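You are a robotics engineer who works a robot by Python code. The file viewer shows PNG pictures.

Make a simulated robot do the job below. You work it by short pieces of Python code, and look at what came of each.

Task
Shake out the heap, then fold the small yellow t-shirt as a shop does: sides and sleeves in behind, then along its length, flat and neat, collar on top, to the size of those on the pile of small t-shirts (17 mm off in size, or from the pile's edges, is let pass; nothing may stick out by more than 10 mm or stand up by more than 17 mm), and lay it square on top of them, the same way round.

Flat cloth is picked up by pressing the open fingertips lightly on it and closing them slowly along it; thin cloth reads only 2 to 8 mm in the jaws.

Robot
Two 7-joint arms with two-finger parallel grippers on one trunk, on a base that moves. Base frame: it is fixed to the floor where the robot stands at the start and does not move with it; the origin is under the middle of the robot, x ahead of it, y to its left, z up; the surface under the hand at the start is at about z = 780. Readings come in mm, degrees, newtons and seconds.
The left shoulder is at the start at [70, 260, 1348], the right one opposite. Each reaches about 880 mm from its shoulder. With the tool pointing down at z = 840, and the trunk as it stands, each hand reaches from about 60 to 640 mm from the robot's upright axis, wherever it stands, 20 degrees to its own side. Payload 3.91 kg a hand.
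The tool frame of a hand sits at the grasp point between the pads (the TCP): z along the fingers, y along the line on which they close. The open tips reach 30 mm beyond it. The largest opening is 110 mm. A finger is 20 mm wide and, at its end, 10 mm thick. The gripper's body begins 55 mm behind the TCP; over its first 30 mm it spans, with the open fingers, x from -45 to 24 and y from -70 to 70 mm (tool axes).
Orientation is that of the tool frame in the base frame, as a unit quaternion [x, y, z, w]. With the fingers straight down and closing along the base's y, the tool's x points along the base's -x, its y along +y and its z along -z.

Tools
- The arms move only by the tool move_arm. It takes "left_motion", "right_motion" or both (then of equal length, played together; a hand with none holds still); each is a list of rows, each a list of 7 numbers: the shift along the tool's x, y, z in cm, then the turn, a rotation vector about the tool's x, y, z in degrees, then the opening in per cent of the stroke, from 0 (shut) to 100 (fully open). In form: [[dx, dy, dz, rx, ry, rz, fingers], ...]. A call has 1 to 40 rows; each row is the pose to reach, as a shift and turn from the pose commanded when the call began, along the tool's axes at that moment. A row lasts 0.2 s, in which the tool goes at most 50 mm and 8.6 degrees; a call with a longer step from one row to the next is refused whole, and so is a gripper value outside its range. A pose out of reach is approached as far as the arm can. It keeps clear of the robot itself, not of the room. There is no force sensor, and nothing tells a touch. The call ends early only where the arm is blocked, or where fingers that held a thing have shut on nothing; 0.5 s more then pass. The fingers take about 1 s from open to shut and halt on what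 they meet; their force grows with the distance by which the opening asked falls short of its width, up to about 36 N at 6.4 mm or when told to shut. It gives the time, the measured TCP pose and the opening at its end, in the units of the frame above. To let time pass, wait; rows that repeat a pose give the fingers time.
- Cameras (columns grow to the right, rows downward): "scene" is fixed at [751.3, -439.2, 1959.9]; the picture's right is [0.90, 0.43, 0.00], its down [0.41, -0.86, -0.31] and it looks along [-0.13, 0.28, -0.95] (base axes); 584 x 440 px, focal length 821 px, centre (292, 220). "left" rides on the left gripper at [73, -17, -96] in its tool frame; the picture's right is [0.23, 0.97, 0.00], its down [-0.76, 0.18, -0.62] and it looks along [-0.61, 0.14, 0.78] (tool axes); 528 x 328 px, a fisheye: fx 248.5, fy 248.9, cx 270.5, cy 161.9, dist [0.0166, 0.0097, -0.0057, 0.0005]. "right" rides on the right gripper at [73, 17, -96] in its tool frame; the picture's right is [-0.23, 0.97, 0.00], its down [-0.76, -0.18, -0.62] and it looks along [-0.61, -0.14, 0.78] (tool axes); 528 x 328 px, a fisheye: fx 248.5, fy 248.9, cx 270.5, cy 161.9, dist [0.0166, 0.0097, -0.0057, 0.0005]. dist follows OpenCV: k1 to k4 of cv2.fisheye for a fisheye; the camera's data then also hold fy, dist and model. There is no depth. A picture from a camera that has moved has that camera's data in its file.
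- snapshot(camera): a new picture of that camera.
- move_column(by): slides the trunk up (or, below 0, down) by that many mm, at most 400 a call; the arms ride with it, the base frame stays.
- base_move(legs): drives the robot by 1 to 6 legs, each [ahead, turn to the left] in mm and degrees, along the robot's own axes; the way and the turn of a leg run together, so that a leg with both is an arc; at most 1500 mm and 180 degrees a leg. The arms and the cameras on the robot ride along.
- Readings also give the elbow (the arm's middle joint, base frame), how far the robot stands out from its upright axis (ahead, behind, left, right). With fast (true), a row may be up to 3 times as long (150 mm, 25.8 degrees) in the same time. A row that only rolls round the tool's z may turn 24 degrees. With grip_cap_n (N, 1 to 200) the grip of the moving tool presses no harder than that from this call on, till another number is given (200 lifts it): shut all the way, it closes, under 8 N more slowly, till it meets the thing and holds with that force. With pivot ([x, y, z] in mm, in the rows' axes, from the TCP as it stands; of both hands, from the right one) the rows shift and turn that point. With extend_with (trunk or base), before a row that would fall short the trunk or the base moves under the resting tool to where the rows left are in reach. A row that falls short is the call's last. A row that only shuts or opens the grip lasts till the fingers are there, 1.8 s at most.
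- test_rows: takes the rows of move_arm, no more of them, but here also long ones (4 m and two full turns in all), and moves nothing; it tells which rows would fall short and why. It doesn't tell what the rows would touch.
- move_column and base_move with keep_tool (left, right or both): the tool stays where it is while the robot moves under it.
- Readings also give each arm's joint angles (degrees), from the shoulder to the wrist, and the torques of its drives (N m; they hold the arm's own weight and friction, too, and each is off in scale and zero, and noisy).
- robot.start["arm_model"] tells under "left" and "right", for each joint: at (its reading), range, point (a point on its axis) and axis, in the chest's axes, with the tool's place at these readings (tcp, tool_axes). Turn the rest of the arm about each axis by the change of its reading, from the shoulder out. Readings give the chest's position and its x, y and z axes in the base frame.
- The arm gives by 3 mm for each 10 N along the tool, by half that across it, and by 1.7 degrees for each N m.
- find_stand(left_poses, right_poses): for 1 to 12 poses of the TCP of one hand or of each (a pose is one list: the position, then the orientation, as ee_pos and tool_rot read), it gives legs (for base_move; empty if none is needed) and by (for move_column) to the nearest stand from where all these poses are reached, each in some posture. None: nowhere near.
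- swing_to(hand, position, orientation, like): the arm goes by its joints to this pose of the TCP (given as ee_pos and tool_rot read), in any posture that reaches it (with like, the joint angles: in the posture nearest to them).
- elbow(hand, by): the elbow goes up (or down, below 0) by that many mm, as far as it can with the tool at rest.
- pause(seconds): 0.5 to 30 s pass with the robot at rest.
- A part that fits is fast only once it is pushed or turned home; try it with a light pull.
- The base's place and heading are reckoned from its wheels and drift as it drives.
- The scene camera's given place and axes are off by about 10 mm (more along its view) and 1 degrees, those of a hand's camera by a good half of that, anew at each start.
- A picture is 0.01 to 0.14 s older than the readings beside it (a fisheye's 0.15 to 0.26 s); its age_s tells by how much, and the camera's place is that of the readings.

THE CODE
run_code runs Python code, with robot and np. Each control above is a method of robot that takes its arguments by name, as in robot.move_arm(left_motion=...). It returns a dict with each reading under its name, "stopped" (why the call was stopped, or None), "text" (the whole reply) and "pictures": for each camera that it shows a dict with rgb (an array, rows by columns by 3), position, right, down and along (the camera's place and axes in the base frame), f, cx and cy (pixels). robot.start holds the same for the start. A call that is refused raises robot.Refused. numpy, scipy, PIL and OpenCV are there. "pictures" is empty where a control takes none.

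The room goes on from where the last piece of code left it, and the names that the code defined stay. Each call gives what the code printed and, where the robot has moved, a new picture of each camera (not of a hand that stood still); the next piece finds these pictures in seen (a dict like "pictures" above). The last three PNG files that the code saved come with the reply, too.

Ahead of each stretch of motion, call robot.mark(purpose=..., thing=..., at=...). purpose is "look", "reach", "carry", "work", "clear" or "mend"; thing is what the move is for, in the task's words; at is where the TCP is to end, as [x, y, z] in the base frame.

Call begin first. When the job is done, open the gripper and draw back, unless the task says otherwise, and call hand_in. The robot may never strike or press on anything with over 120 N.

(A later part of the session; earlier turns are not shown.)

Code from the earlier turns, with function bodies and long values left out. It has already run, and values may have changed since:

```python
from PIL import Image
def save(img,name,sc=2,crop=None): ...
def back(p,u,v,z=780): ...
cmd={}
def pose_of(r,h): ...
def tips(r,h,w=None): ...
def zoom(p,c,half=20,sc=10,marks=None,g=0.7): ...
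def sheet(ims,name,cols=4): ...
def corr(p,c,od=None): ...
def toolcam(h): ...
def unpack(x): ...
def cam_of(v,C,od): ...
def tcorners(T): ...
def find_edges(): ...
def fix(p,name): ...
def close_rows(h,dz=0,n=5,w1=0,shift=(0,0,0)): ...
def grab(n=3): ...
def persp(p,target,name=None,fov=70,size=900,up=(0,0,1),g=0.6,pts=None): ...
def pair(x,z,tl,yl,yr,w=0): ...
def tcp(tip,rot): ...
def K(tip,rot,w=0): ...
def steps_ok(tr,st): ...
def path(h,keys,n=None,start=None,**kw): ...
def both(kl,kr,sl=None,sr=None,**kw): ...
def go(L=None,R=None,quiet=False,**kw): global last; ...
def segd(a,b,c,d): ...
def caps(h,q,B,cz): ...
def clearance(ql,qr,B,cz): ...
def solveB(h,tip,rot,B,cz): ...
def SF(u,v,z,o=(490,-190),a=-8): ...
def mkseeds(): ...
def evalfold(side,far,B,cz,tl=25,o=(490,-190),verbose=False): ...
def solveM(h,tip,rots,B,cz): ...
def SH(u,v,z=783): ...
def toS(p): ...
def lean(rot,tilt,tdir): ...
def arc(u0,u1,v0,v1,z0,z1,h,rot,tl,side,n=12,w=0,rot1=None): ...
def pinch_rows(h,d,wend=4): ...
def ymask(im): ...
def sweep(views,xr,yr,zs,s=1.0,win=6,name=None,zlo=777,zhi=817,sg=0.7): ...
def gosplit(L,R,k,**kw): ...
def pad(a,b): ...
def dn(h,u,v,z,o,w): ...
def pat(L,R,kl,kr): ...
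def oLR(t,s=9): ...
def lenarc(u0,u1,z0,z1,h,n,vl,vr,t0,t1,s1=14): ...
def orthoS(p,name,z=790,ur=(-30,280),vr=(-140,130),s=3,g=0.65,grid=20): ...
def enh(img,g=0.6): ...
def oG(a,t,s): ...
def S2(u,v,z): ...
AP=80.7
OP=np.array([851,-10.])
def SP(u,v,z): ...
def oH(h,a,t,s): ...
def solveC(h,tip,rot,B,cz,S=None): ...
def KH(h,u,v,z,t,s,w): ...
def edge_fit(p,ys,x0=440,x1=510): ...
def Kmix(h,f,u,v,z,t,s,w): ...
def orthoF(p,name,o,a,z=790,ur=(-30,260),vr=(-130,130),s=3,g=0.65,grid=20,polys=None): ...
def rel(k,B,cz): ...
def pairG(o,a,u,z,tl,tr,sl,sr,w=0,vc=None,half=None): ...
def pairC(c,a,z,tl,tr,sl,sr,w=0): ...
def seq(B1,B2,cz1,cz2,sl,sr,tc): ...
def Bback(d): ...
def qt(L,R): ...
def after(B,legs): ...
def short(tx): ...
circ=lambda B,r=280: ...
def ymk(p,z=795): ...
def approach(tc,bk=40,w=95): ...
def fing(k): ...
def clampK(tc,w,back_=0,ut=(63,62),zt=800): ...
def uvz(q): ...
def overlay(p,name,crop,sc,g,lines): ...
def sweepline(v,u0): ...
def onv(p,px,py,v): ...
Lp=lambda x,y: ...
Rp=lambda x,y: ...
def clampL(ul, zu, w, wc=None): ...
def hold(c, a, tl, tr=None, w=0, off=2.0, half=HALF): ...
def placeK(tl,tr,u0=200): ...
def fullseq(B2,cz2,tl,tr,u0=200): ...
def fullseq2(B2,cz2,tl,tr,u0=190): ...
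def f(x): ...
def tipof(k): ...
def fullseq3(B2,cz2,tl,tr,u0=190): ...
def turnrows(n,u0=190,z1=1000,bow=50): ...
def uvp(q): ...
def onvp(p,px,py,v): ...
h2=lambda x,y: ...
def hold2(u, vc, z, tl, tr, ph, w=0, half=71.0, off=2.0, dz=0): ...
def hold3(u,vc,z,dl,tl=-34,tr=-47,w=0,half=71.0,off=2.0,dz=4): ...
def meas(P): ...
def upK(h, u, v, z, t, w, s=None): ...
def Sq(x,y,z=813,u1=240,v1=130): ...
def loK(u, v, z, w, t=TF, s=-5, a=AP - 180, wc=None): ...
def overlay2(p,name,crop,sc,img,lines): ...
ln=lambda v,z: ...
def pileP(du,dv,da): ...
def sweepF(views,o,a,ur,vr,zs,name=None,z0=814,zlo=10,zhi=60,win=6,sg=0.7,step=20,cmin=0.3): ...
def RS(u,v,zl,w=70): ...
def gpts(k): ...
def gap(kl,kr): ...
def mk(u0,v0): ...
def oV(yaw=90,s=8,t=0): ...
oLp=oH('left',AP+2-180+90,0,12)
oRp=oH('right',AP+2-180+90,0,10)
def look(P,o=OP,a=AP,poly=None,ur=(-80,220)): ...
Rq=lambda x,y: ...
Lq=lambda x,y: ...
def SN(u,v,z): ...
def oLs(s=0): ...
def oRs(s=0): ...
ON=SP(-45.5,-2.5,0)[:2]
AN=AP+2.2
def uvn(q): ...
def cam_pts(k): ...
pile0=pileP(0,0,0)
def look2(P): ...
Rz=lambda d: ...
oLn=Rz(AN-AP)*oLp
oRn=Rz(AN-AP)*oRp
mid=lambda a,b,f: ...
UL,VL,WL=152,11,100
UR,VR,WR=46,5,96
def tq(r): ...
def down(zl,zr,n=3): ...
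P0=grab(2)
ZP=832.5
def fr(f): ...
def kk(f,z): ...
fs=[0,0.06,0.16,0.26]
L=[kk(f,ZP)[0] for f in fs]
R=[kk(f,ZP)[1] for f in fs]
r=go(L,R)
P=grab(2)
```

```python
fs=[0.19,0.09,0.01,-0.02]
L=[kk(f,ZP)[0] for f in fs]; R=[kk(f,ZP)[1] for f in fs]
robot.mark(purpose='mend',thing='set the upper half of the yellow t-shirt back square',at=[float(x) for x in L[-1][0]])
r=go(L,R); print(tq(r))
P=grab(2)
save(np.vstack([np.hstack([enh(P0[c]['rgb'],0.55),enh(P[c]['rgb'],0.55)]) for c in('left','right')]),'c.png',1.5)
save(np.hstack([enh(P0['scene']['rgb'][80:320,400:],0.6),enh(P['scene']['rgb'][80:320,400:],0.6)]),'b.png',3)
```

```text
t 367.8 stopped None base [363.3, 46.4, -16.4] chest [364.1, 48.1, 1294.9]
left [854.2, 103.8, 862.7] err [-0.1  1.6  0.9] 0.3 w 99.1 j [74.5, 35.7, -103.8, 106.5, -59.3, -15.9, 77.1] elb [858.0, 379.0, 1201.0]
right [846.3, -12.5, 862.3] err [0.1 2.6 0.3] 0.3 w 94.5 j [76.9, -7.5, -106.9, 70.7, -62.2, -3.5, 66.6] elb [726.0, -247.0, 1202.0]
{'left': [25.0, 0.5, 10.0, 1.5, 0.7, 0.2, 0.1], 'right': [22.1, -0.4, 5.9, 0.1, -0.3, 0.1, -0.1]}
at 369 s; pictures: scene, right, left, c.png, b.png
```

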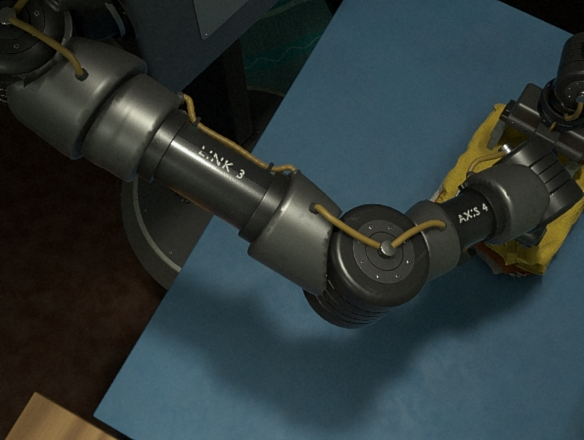

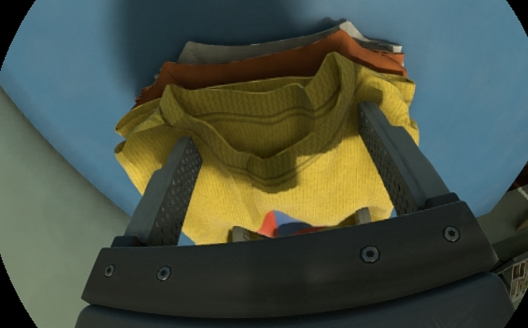

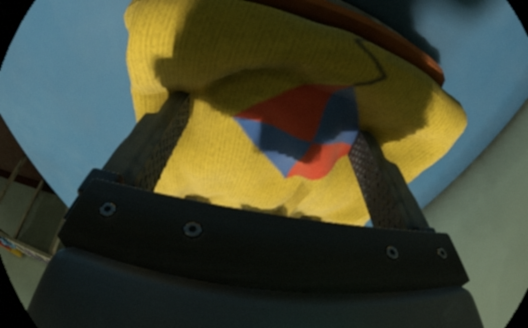

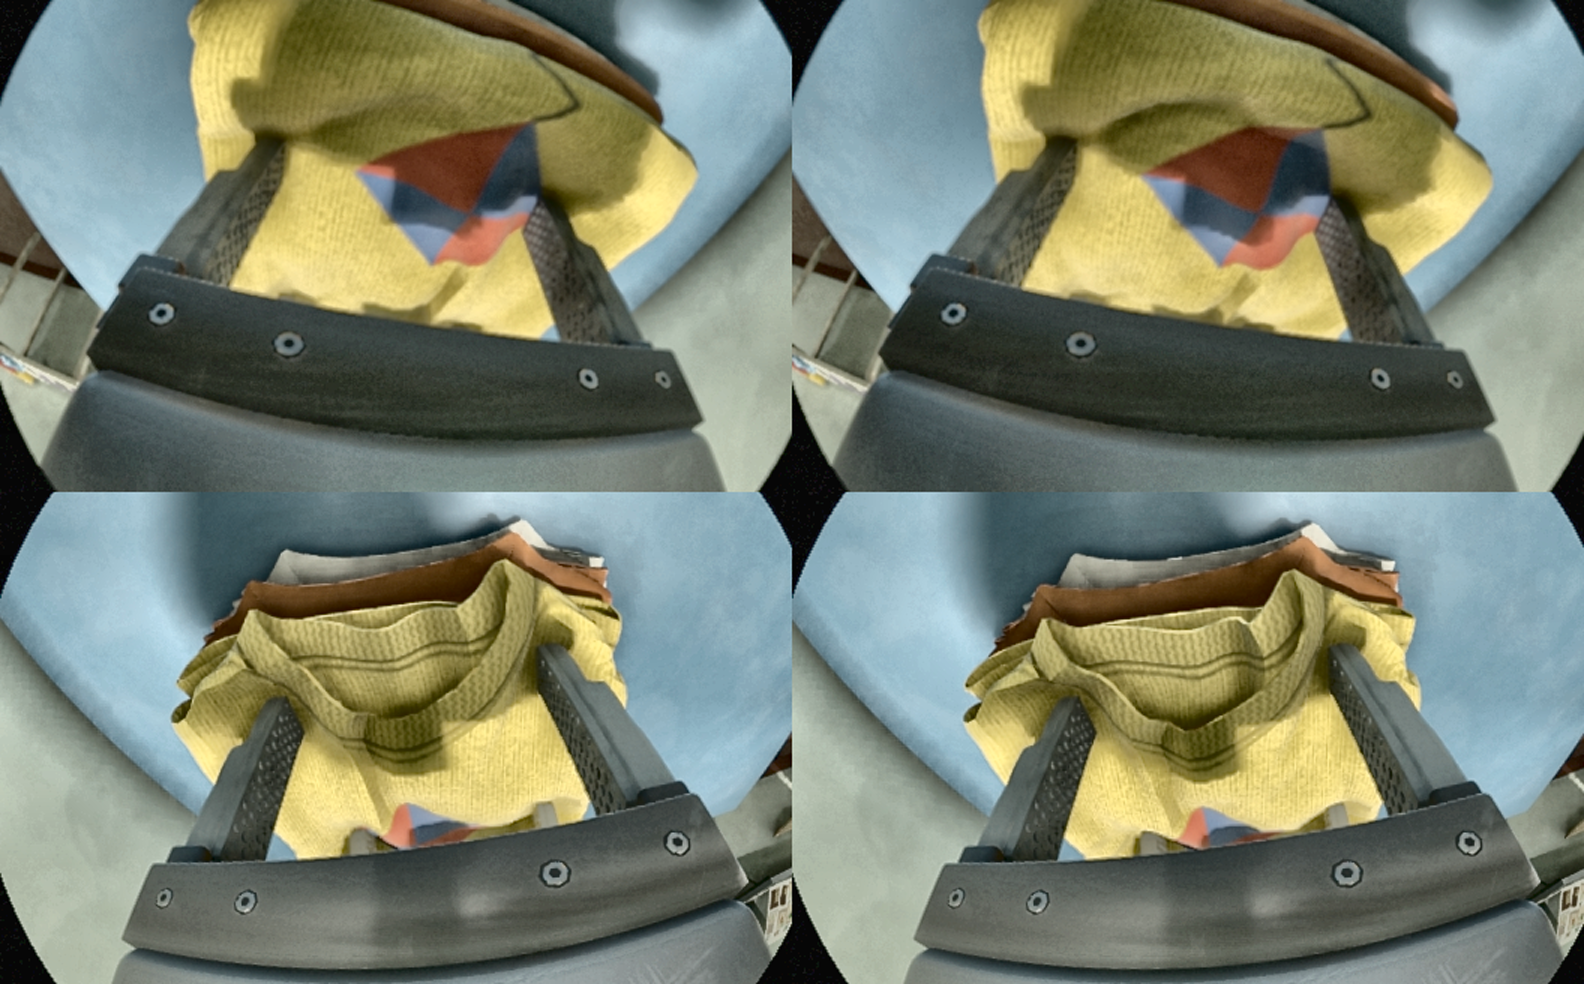

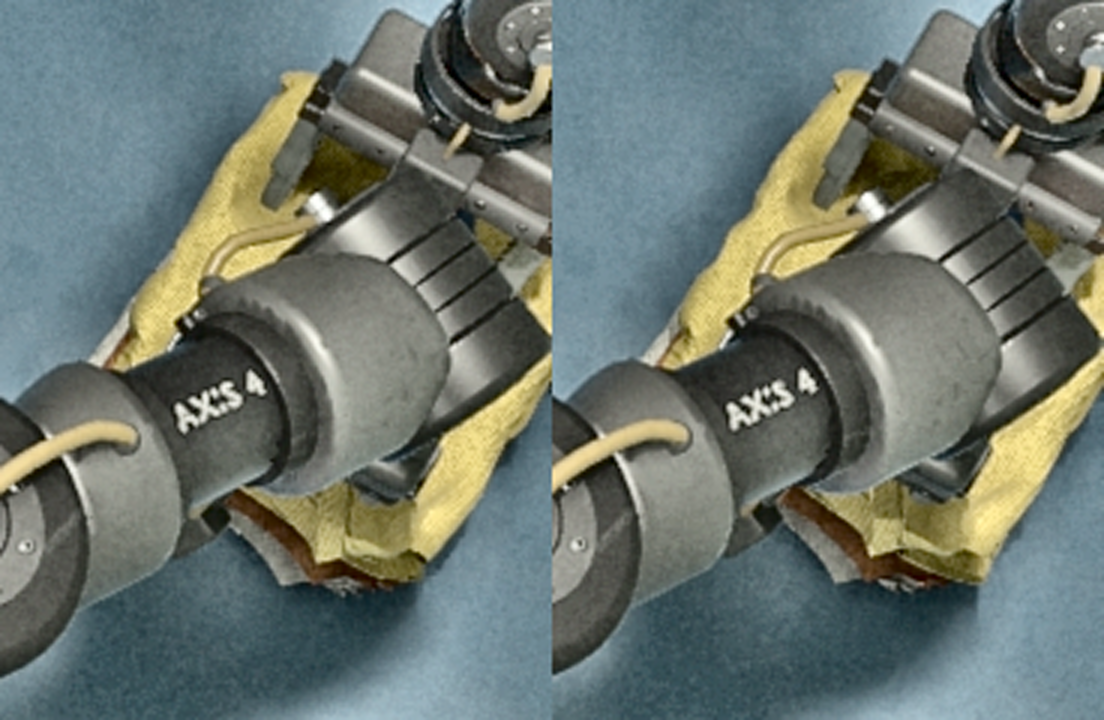

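```python
o_,a_=fr(-0.0)
kl=[K(SN(UL,VL,850),oLn,WL),K(SN(UL,VL,878),oLn,WL),K(SN(152,6,925),oLn,WL)]
kr=[K(SN(UR,VR,850),oRn,WR),K(SN(UR-1,VR,878),oRn,WR),K(SN(-12,0,915),oRn,WR)]
L,R=both(kl,kr,v=20)
print(len(L)); print([np.round(uvn(tipof(k))) for k in R])
t=qt(L,R); print(t)
def lookN(P,o,a,extra=()):
    Z,conf=sweepF([P['left'],P['right']]+list(extra),o,a,(-10,230),(-110,110),np.arange(820,880,1.0),'a.png',zlo=10,zhi=65,win=7,cmin=0.25)
    A_=orthoF(P['left'],None,o,a,z=848,ur=(-40,260),g=0.6,polys=[pile0],s=2.4); B_=orthoF(P['right'],None,o,a,z=848,ur=(-40,260),g=0.6,polys=[pile0],s=2.4)
    Image.fromarray(np.hstack([A_,B_])).save('b.png')
    save(np.vstack([enh(P['left']['rgb'],0.55),enh(P['right']['rgb'],0.55)]),'c.png',2)
    return Z,conf
if 'fall short' not in t:
    robot.mark(purpose='mend',thing='collar end of the pile of small t-shirts',at=[float(x) for x in R[-1][0]])
    go(L,R)
    P=grab(3); PC=P
    Z,conf=lookN(P,ON,AN)
    print(uvn(P['left']['position']),uvn(P['right']['position']))
```

```text
8
[array([ 46.,   5., 839.]), array([ 46.,   5., 856.]), array([ 45.,   5., 874.]), array([ 42.,   5., 886.]), array([ 33.,   4., 897.]), array([ 18.,   3., 906.]), array([ -2.,   1., 913.]), array([-12.,   0., 915.])]
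every row is in reach
t 373.6 stopped None base [363.3, 46.4, -16.4] chest [364.6, 47.4, 1294.5]
left [859.5, 102.9, 954.6] err [-0.   0.4  0.3] 0.2 w 99.1 j [85.4, 37.6, -100.7, 115.4, -67.2, -8.4, 86.9] elb [867.0, 387.0, 1263.0]
right [844.7, -71.6, 944.7] err [0.5 0.8 0.2] 0.2 w 94.5 j [85.6, 2.4, -101.7, 85.3, -68.4, -0.2, 71.3] elb [725.0, -315.0, 1259.0]
[ 243.8   27.5 1031. ] [-102.9   10.5 1020. ]
at 374 s; pictures: scene, right, left, a.png, b.png, c.png
```

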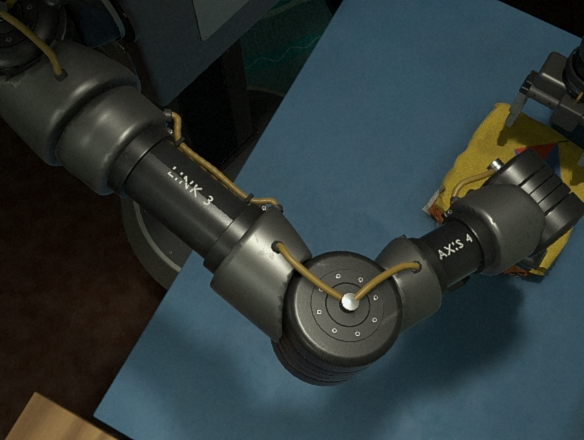

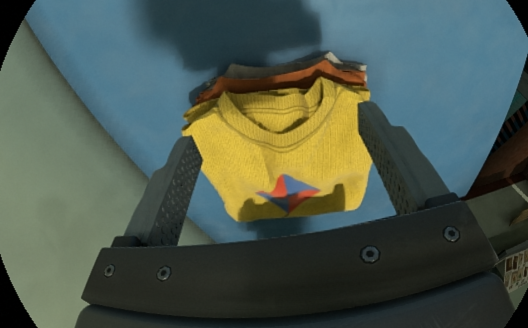

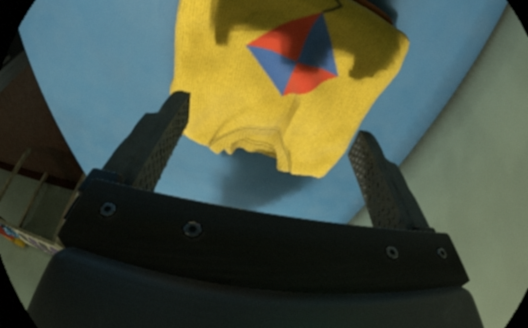

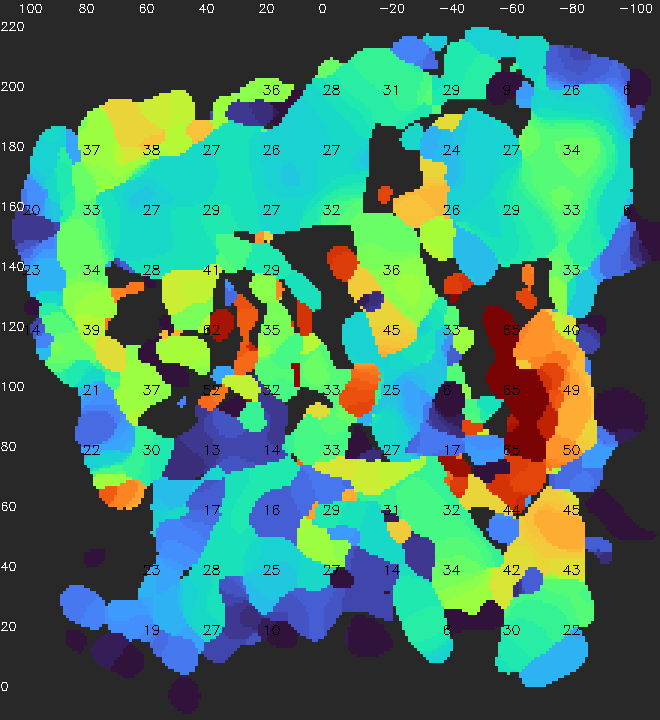

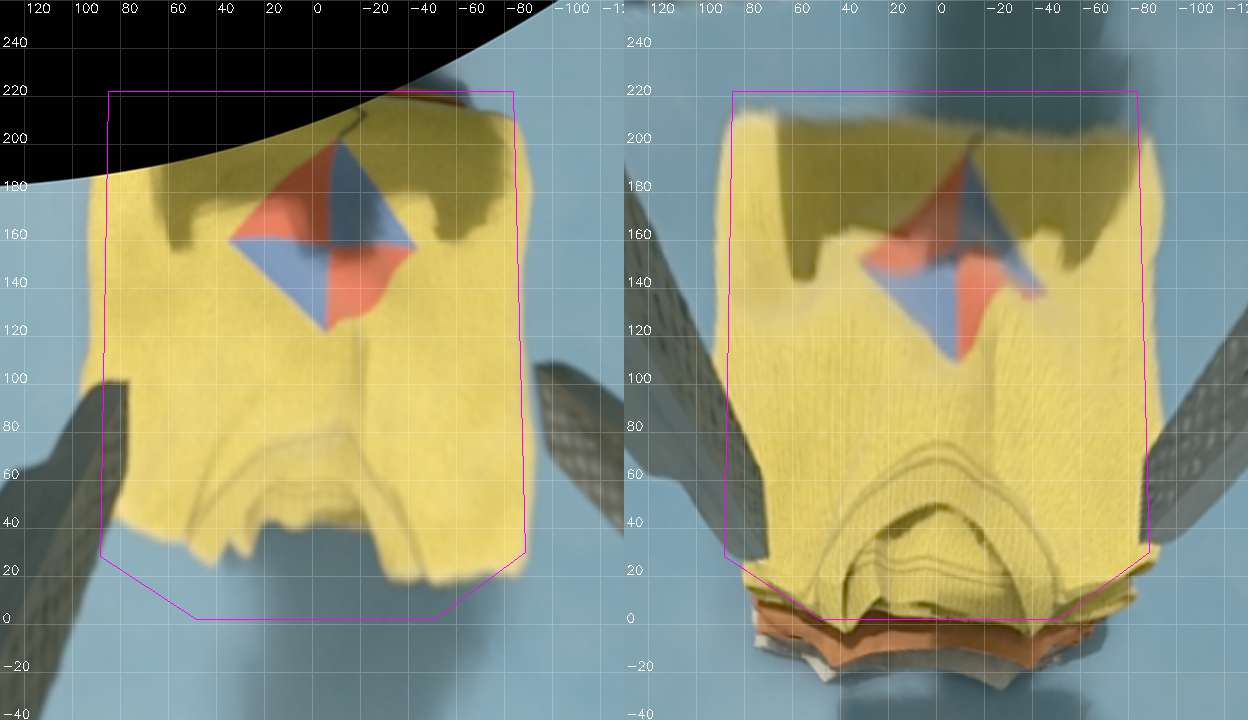

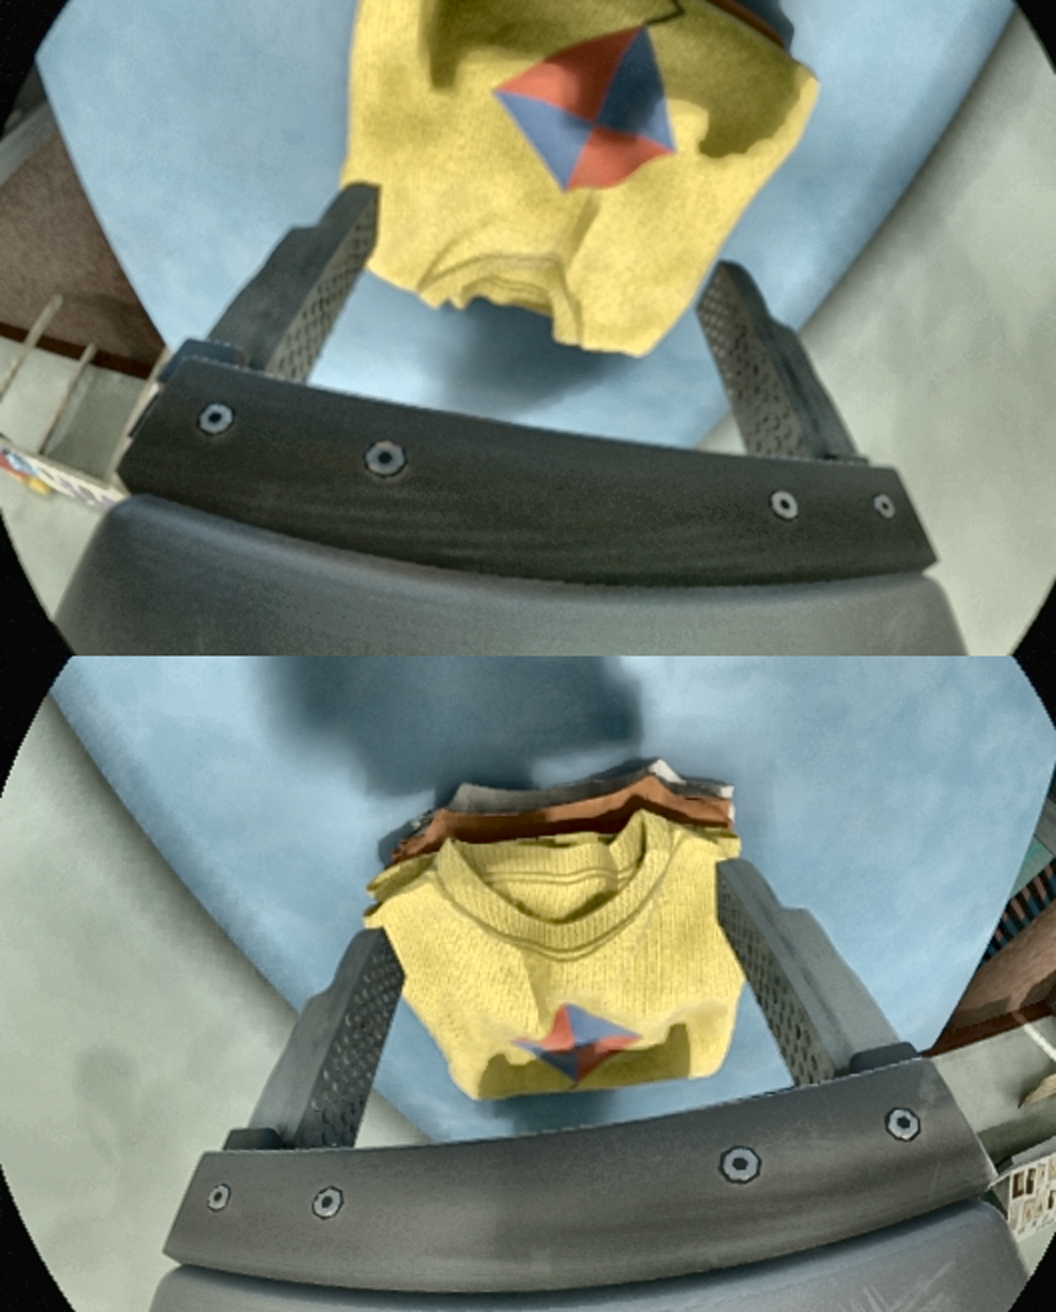

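```python
def oPush(a,extra=6): return lean(Rz(a-AP)*oRp,extra,a)
print(oPush(AN).as_matrix().round(2))
WQ=88
def kq(f,du=0,z=783.5):
    o,a=fr(f); return K(SF(-9.6+du,3,z,o,a),oPush(a),WQ)
kr=[K(SN(-30,2,870),oPush(AN,3),WQ),K(SN(-30,3,810),oPush(AN),WQ),kq(0,-14),kq(0,-4),kq(0.3)]
R=path('right',kr[:3],v=28)
R+=path('right',kr[3:],v=7,start=R[-1])
print(len(R),[np.round(uvn(tipof(k))) for k in R])
t=qt(None,R+[kq(0.6),kq(1),kq(1,-15)]); print(t)
if 'fall short' not in t:
    robot.mark(purpose='mend',thing='push the pile of small t-shirts back to its place',at=[float(x) for x in kq(1)[0]])
    r=go(None,R); print(tq(r))
    P=grab(2)
    save(np.vstack([np.hstack([enh(PC[c]['rgb'],0.55),enh(P[c]['rgb'],0.55)]) for c in('left','right')]),'c.png',1.5)
    save(np.hstack([enh(PC['scene']['rgb'][80:320,400:],0.6),enh(P['scene']['rgb'][80:320,400:],0.6)]),'b.png',3)
```

```text
[[-0.08 -1.    0.03]
 [-0.96  0.09  0.27]
 [-0.28 -0.   -0.96]]
13 [array([-17.,   0., 906.]), array([-27.,   2., 885.]), array([-30.,   2., 863.]), array([-30.,   3., 840.]), array([-30.,   3., 816.]), array([-27.,   3., 793.]), array([-24.,   3., 784.]), array([-21.,   3., 784.]), array([-16.,   3., 784.]), array([-10.,   3., 784.]), array([ -4.,   3., 784.]), array([  2.,   3., 784.]), array([  4.,   3., 784.])]
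every row is in reach
t 376.5 stopped None base [363.3, 46.4, -16.4] chest [364.5, 47.4, 1294.6]
left [859.4, 102.9, 954.3] err [-0.1  0.4 -0. ] 0.2 w 99.1 j [85.3, 37.6, -100.7, 115.3, -67.2, -8.5, 86.8] elb [867.0, 386.0, 1263.0]
right [843.0, -58.8, 812.1] err [ 0.6  0.2 -0.2] 0.4 w 87.5 j [70.9, 1.3, -107.1, 71.2, -53.8, -4.4, 57.4] elb [705.0, -302.0, 1162.0]
{'left': [26.3, 0.6, 10.8, 1.2, 0.5, 0.0, 0.0], 'right': [22.3, -2.4, 7.4, 1.4, 0.6, 0.3, -0.1]}
at 376 s; pictures: scene, right, c.png, b.png
```

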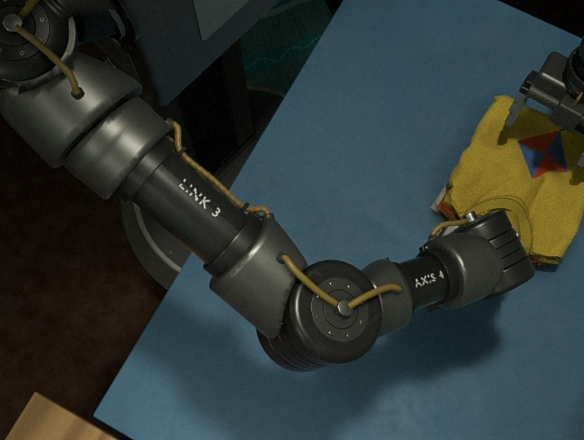

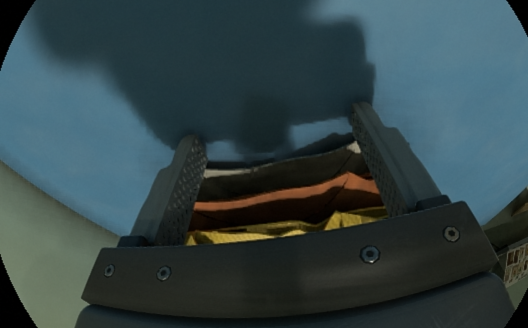

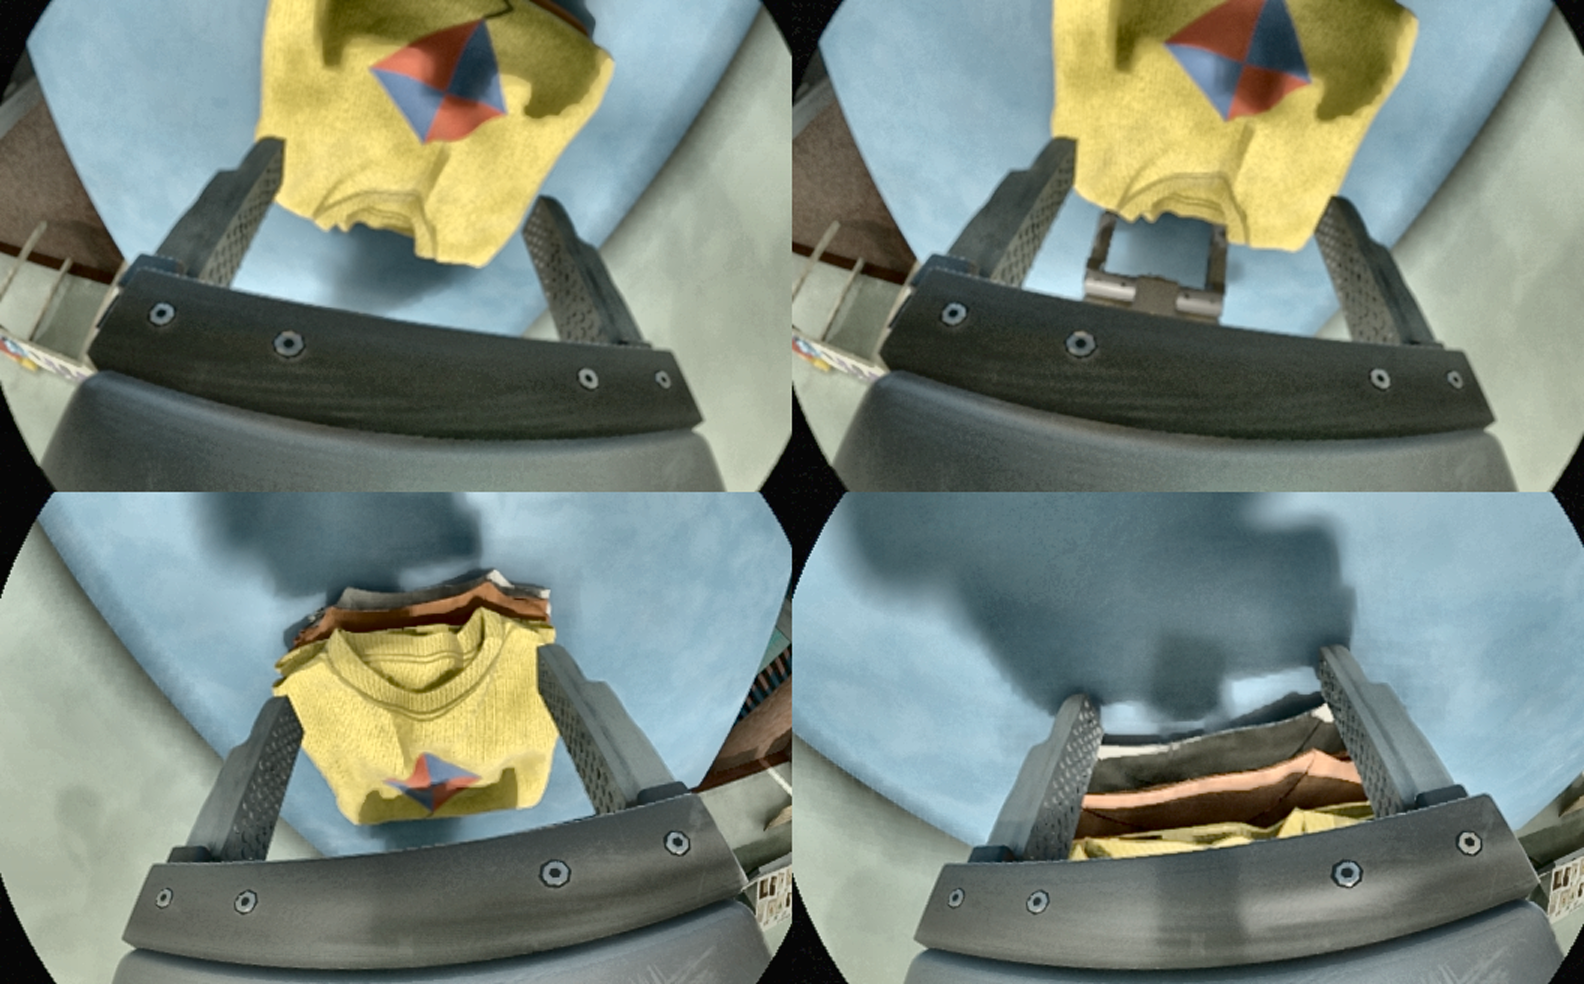

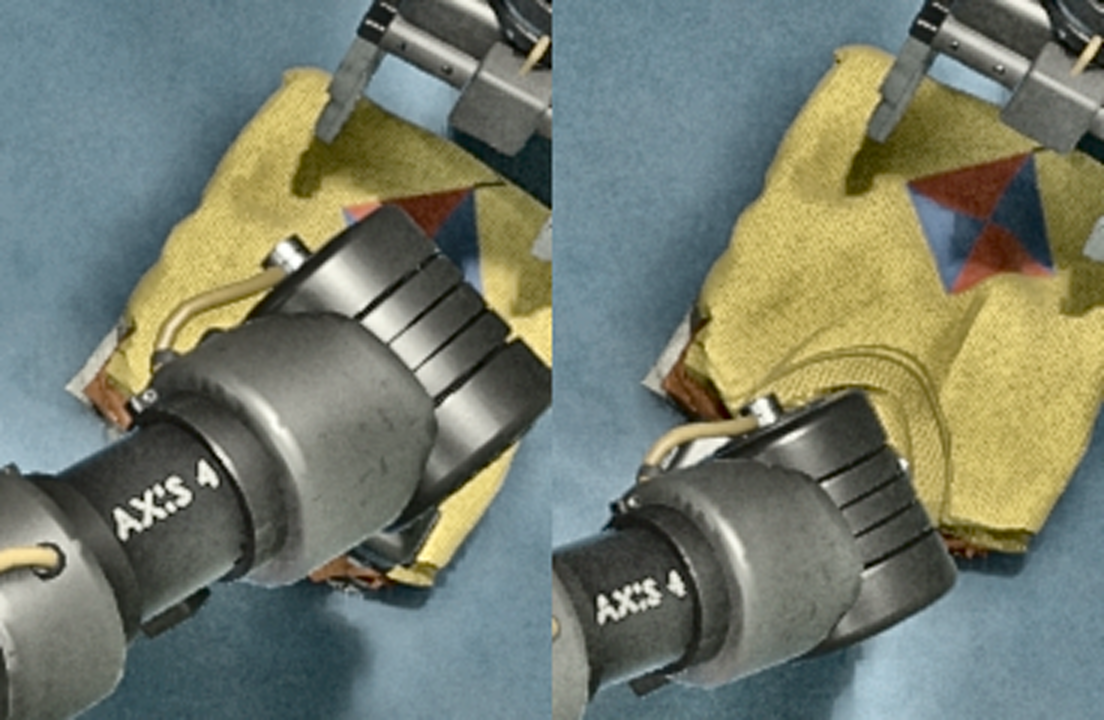

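```python
def bp(p,X,Y,z): return back(p,400+X/3,80+Y/3,z)
pts=[((66,388),(89,383),782),((283,72),(283,50),850),((435,585),(478,548),835),((343,209),(354,184),843),((474,187),(481,152),843)]
for a_,b_,z in pts:
    print(uvn(bp(PC['scene'],*a_,z)),uvn(bp(P['scene'],*b_,z)))
def rigid(A,B):
    A=np.array(A)[:,:2];B=np.array(B)[:,:2]; ca,cb=A.mean(0),B.mean(0); H=(A-ca).T@(B-cb); th=np.arctan2(H[0,1]-H[1,0],H[0,0]+H[1,1]); Rm=np.array([[np.cos(th),-np.sin(th)],[np.sin(th),np.cos(th)]]); t=cb-Rm@ca
    return np.degrees(th),Rm,t,np.abs((A@Rm.T+t)-B).max()
A=[bp(PC['scene'],*a_,z) for a_,b_,z in pts]; B=[bp(P['scene'],*b_,z) for a_,b_,z in pts]
th,Rm,t_,e=rigid(A,B); O2=Rm@np.array(ON[:2])+t_; print(th,e,uvn(np.r_[O2,0]),uvp(np.r_[O2,0]))
A_=orthoF(PC['left'],None,ON,AN,z=845,ur=(-40,260),g=0.6,polys=[pile0],s=2.4); B_=orthoF(P['left'],None,ON,AN,z=845,ur=(-40,260),g=0.6,polys=[pile0],s=2.4)
Image.fromarray(np.hstack([A_,B_])).save('b.png')
orthoF(P['right'],'a.png',ON,AN,z=785,ur=(-40,80),vr=(-100,100),g=0.5,polys=[pile0],s=5,grid=10)
```

```text
[ 28.7  99.5 782. ] [ 37.3  91.2 782. ]
[203.5  92.1 850. ] [213.8  98.  850. ]
[ 22.2 -96.1 835. ] [  49.1 -104.3  835. ]
[159.8  32.1 843. ] [174.3  34.  843. ]
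[205.4 -15.4 843. ] [223.6  -9.5 843. ]
4.768912983754413 0.9961037823747532 [ 18.  -10.8   0. ] [-27.1 -12.6   0. ]
at 376 s; pictures: b.png, a.png
```

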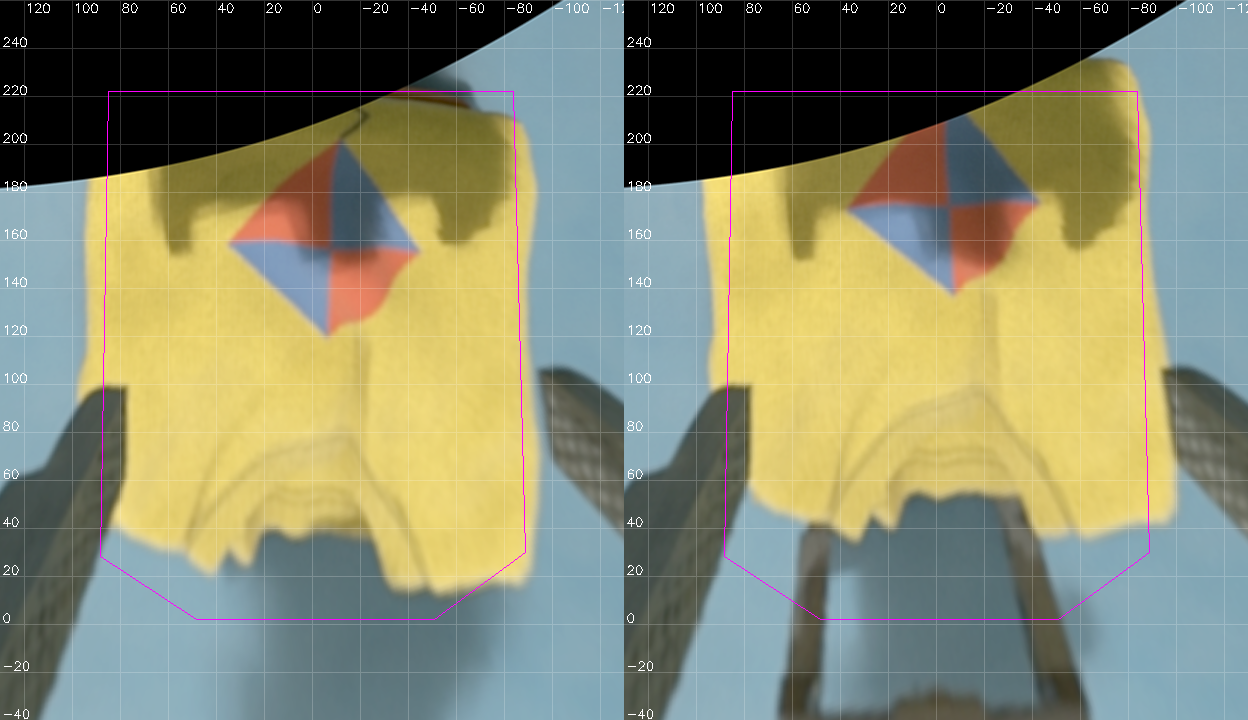

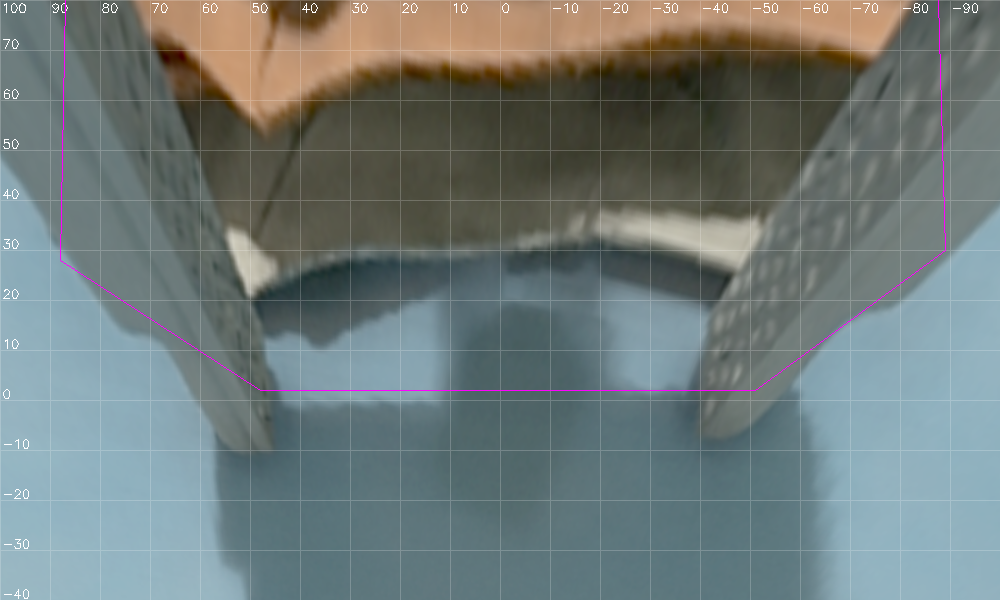

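```python
A2=AN+th; k0=cmd['right']; P1=P
def carry(k0,o0,a0,o1,a1):
    rz=Rz(a1-a0); p=rz.apply(k0[0]-np.r_[o0[:2],0])+np.r_[o1[:2],0]; return (p,rz*k0[1],k0[2])
def frm(f):
    c0=SF(110,0,0,O2,A2)[:2]; c1=SP(110,0,0)[:2]; c=c0*(1-f)+c1*f; a=A2*(1-f)+AP*f
    return c-110*np.array([np.cos(np.radians(a)),np.sin(np.radians(a))]),a
R=[carry(k0,O2,A2,*frm(f)) for f in (0.08,0.24,0.42,0.55)]
t=qt(None,R); print(t,[np.round(uvp(tipof(k))) for k in R])
if 'fall short' not in t:
    r=go(None,R); print(tq(r))
    P=grab(2)
    save(np.hstack([enh(P1['scene']['rgb'][80:320,400:],0.6),enh(P['scene']['rgb'][80:320,400:],0.6)]),'b.png',3)
    save(np.hstack([enh(P1['right']['rgb'],0.5),enh(P['right']['rgb'],0.5)]),'c.png',1.5)
    orthoF(P['scene'],'a.png',OP,AP,z=845,ur=(-60,260),g=0.6,polys=[pile0])
```

```text
every row is in reach [array([-39.,   2., 784.]), array([-35.,   4., 784.]), array([-30.,   7., 784.]), array([-26.,   9., 784.])]
t 377.6 stopped None base [363.3, 46.4, -16.4] chest [364.4, 47.2, 1294.6]
left [859.3, 102.8, 954.3] err [-0.2  0.3 -0. ] 0.2 w 99.1 j [85.3, 37.6, -100.7, 115.3, -67.2, -8.5, 86.8] elb [867.0, 386.0, 1263.0]
right [836.4, -42.0, 812.2] err [-0.2  0.3 -0.1] 0.2 w 87.5 j [69.8, 0.4, -105.8, 72.9, -54.3, -8.1, 62.9] elb [704.0, -295.0, 1156.0]
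{'left': [26.1, 0.8, 10.7, 1.0, 0.4, 0.1, 0.0], 'right': [22.4, -2.5, 7.6, 1.4, 0.5, 0.1, -0.0]}
at 378 s; pictures: scene, right, b.png, c.png, a.png
```

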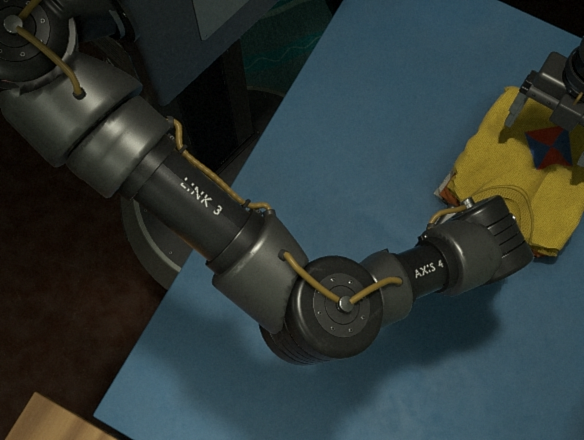

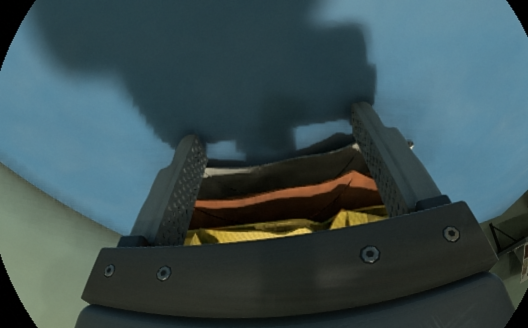

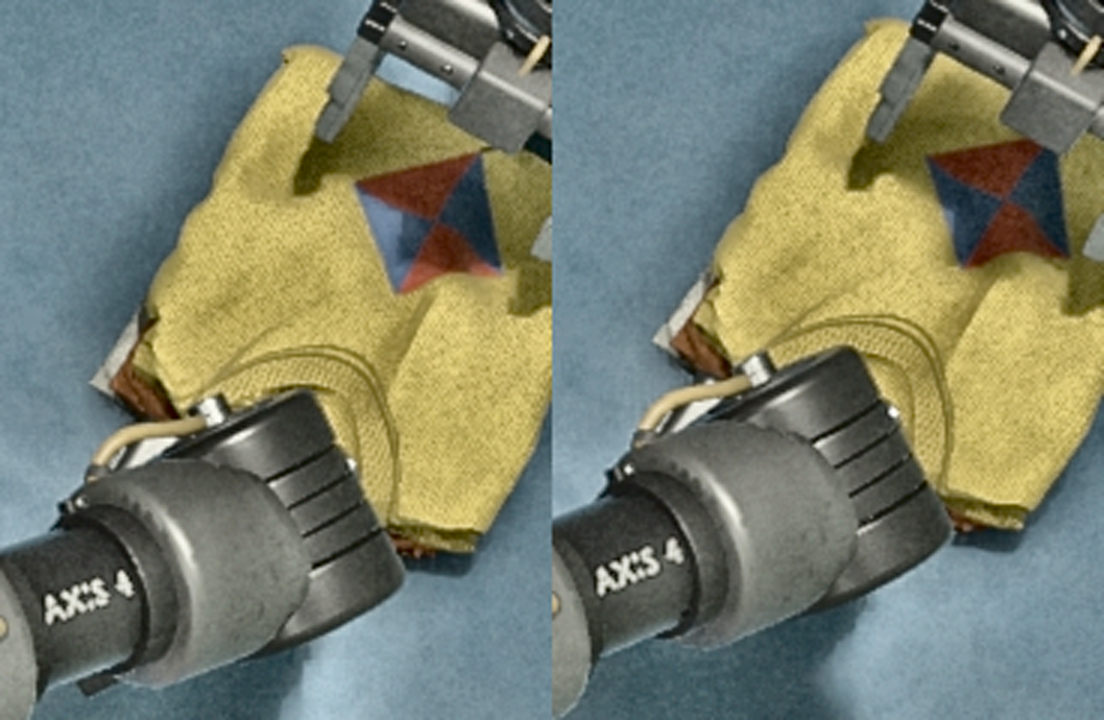

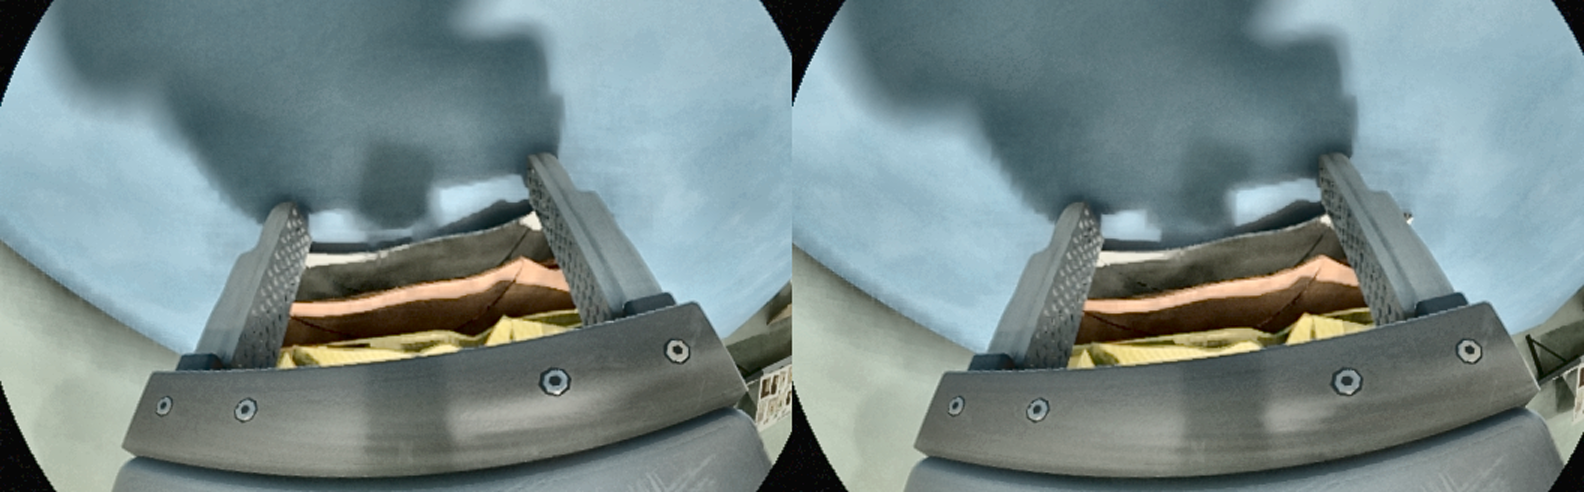

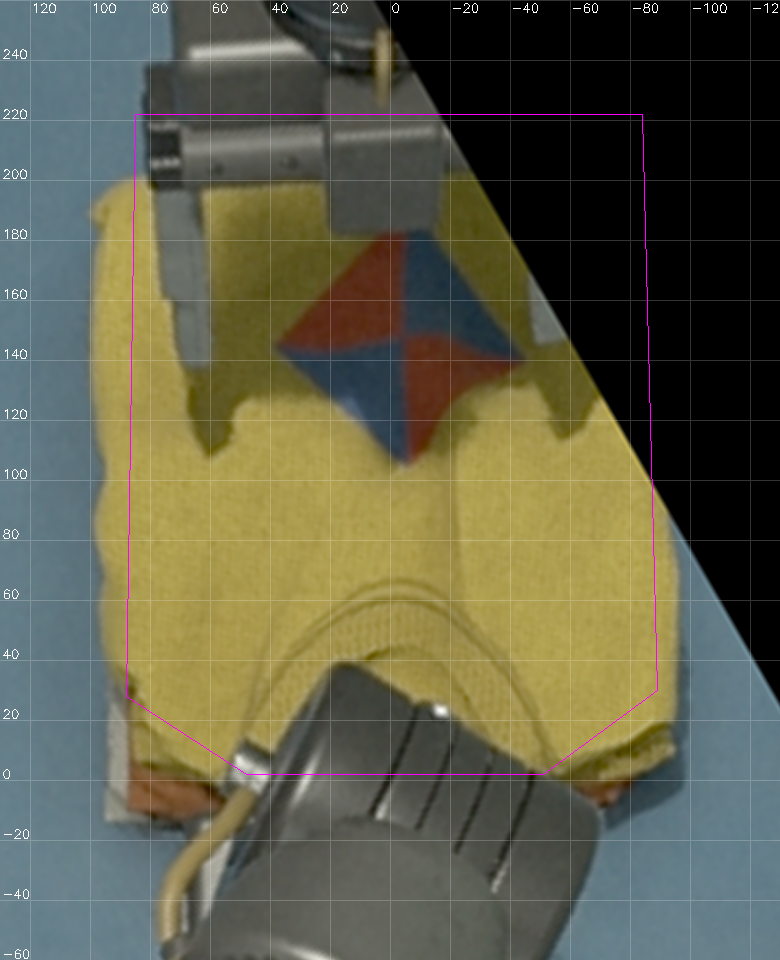

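```python
R=[carry(k0,O2,A2,*frm(f)) for f in (0.63,0.78,0.92,1.0)]
t=qt(None,R); print(t,[np.round(uvp(tipof(k))) for k in R])
if 'fall short' not in t:
    r=go(None,R); print(tq(r))
    P=grab(3); PD=P
    S0=robot.start['pictures']['scene'] if 'pictures' in robot.start else None
    save(np.hstack([enh(S0['rgb'][60:300,400:],0.6),enh(P['scene']['rgb'][60:300,400:],0.6)]),'b.png',3)
    A_=orthoF(fix(S0,'scene'),None,OP,AP,z=800,ur=(-40,260),g=0.6,polys=[pile0],s=2.4); B_=orthoF(P['scene'],None,OP,AP,z=800,ur=(-40,260),g=0.6,polys=[pile0],s=2.4)
    Image.fromarray(np.hstack([A_,B_])).save('a.png')
```

```text
every row is in reach [array([-24.,  10., 784.]), array([-19.,  12., 784.]), array([-15.,  14., 784.]), array([-13.,  15., 784.])]
t 378.7 stopped None base [363.3, 46.4, -16.4] chest [364.4, 47.1, 1294.6]
left [859.4, 102.7, 954.3] err [-0.1  0.2 -0. ] 0.2 w 99.1 j [85.3, 37.6, -100.7, 115.3, -67.2, -8.5, 86.8] elb [867.0, 386.0, 1263.0]
right [832.2, -27.2, 812.2] err [ 0.2  0.9 -0.1] 0.2 w 87.5 j [68.9, -0.8, -104.8, 73.5, -54.9, -10.7, 67.0] elb [704.0, -287.0, 1151.0]
{'left': [26.2, 0.6, 10.7, 0.9, 0.4, -0.0, 0.0], 'right': [22.0, -2.8, 7.8, 1.8, 0.6, 0.2, -0.0]}
at 379 s; pictures: scene, right, b.png, a.png
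```

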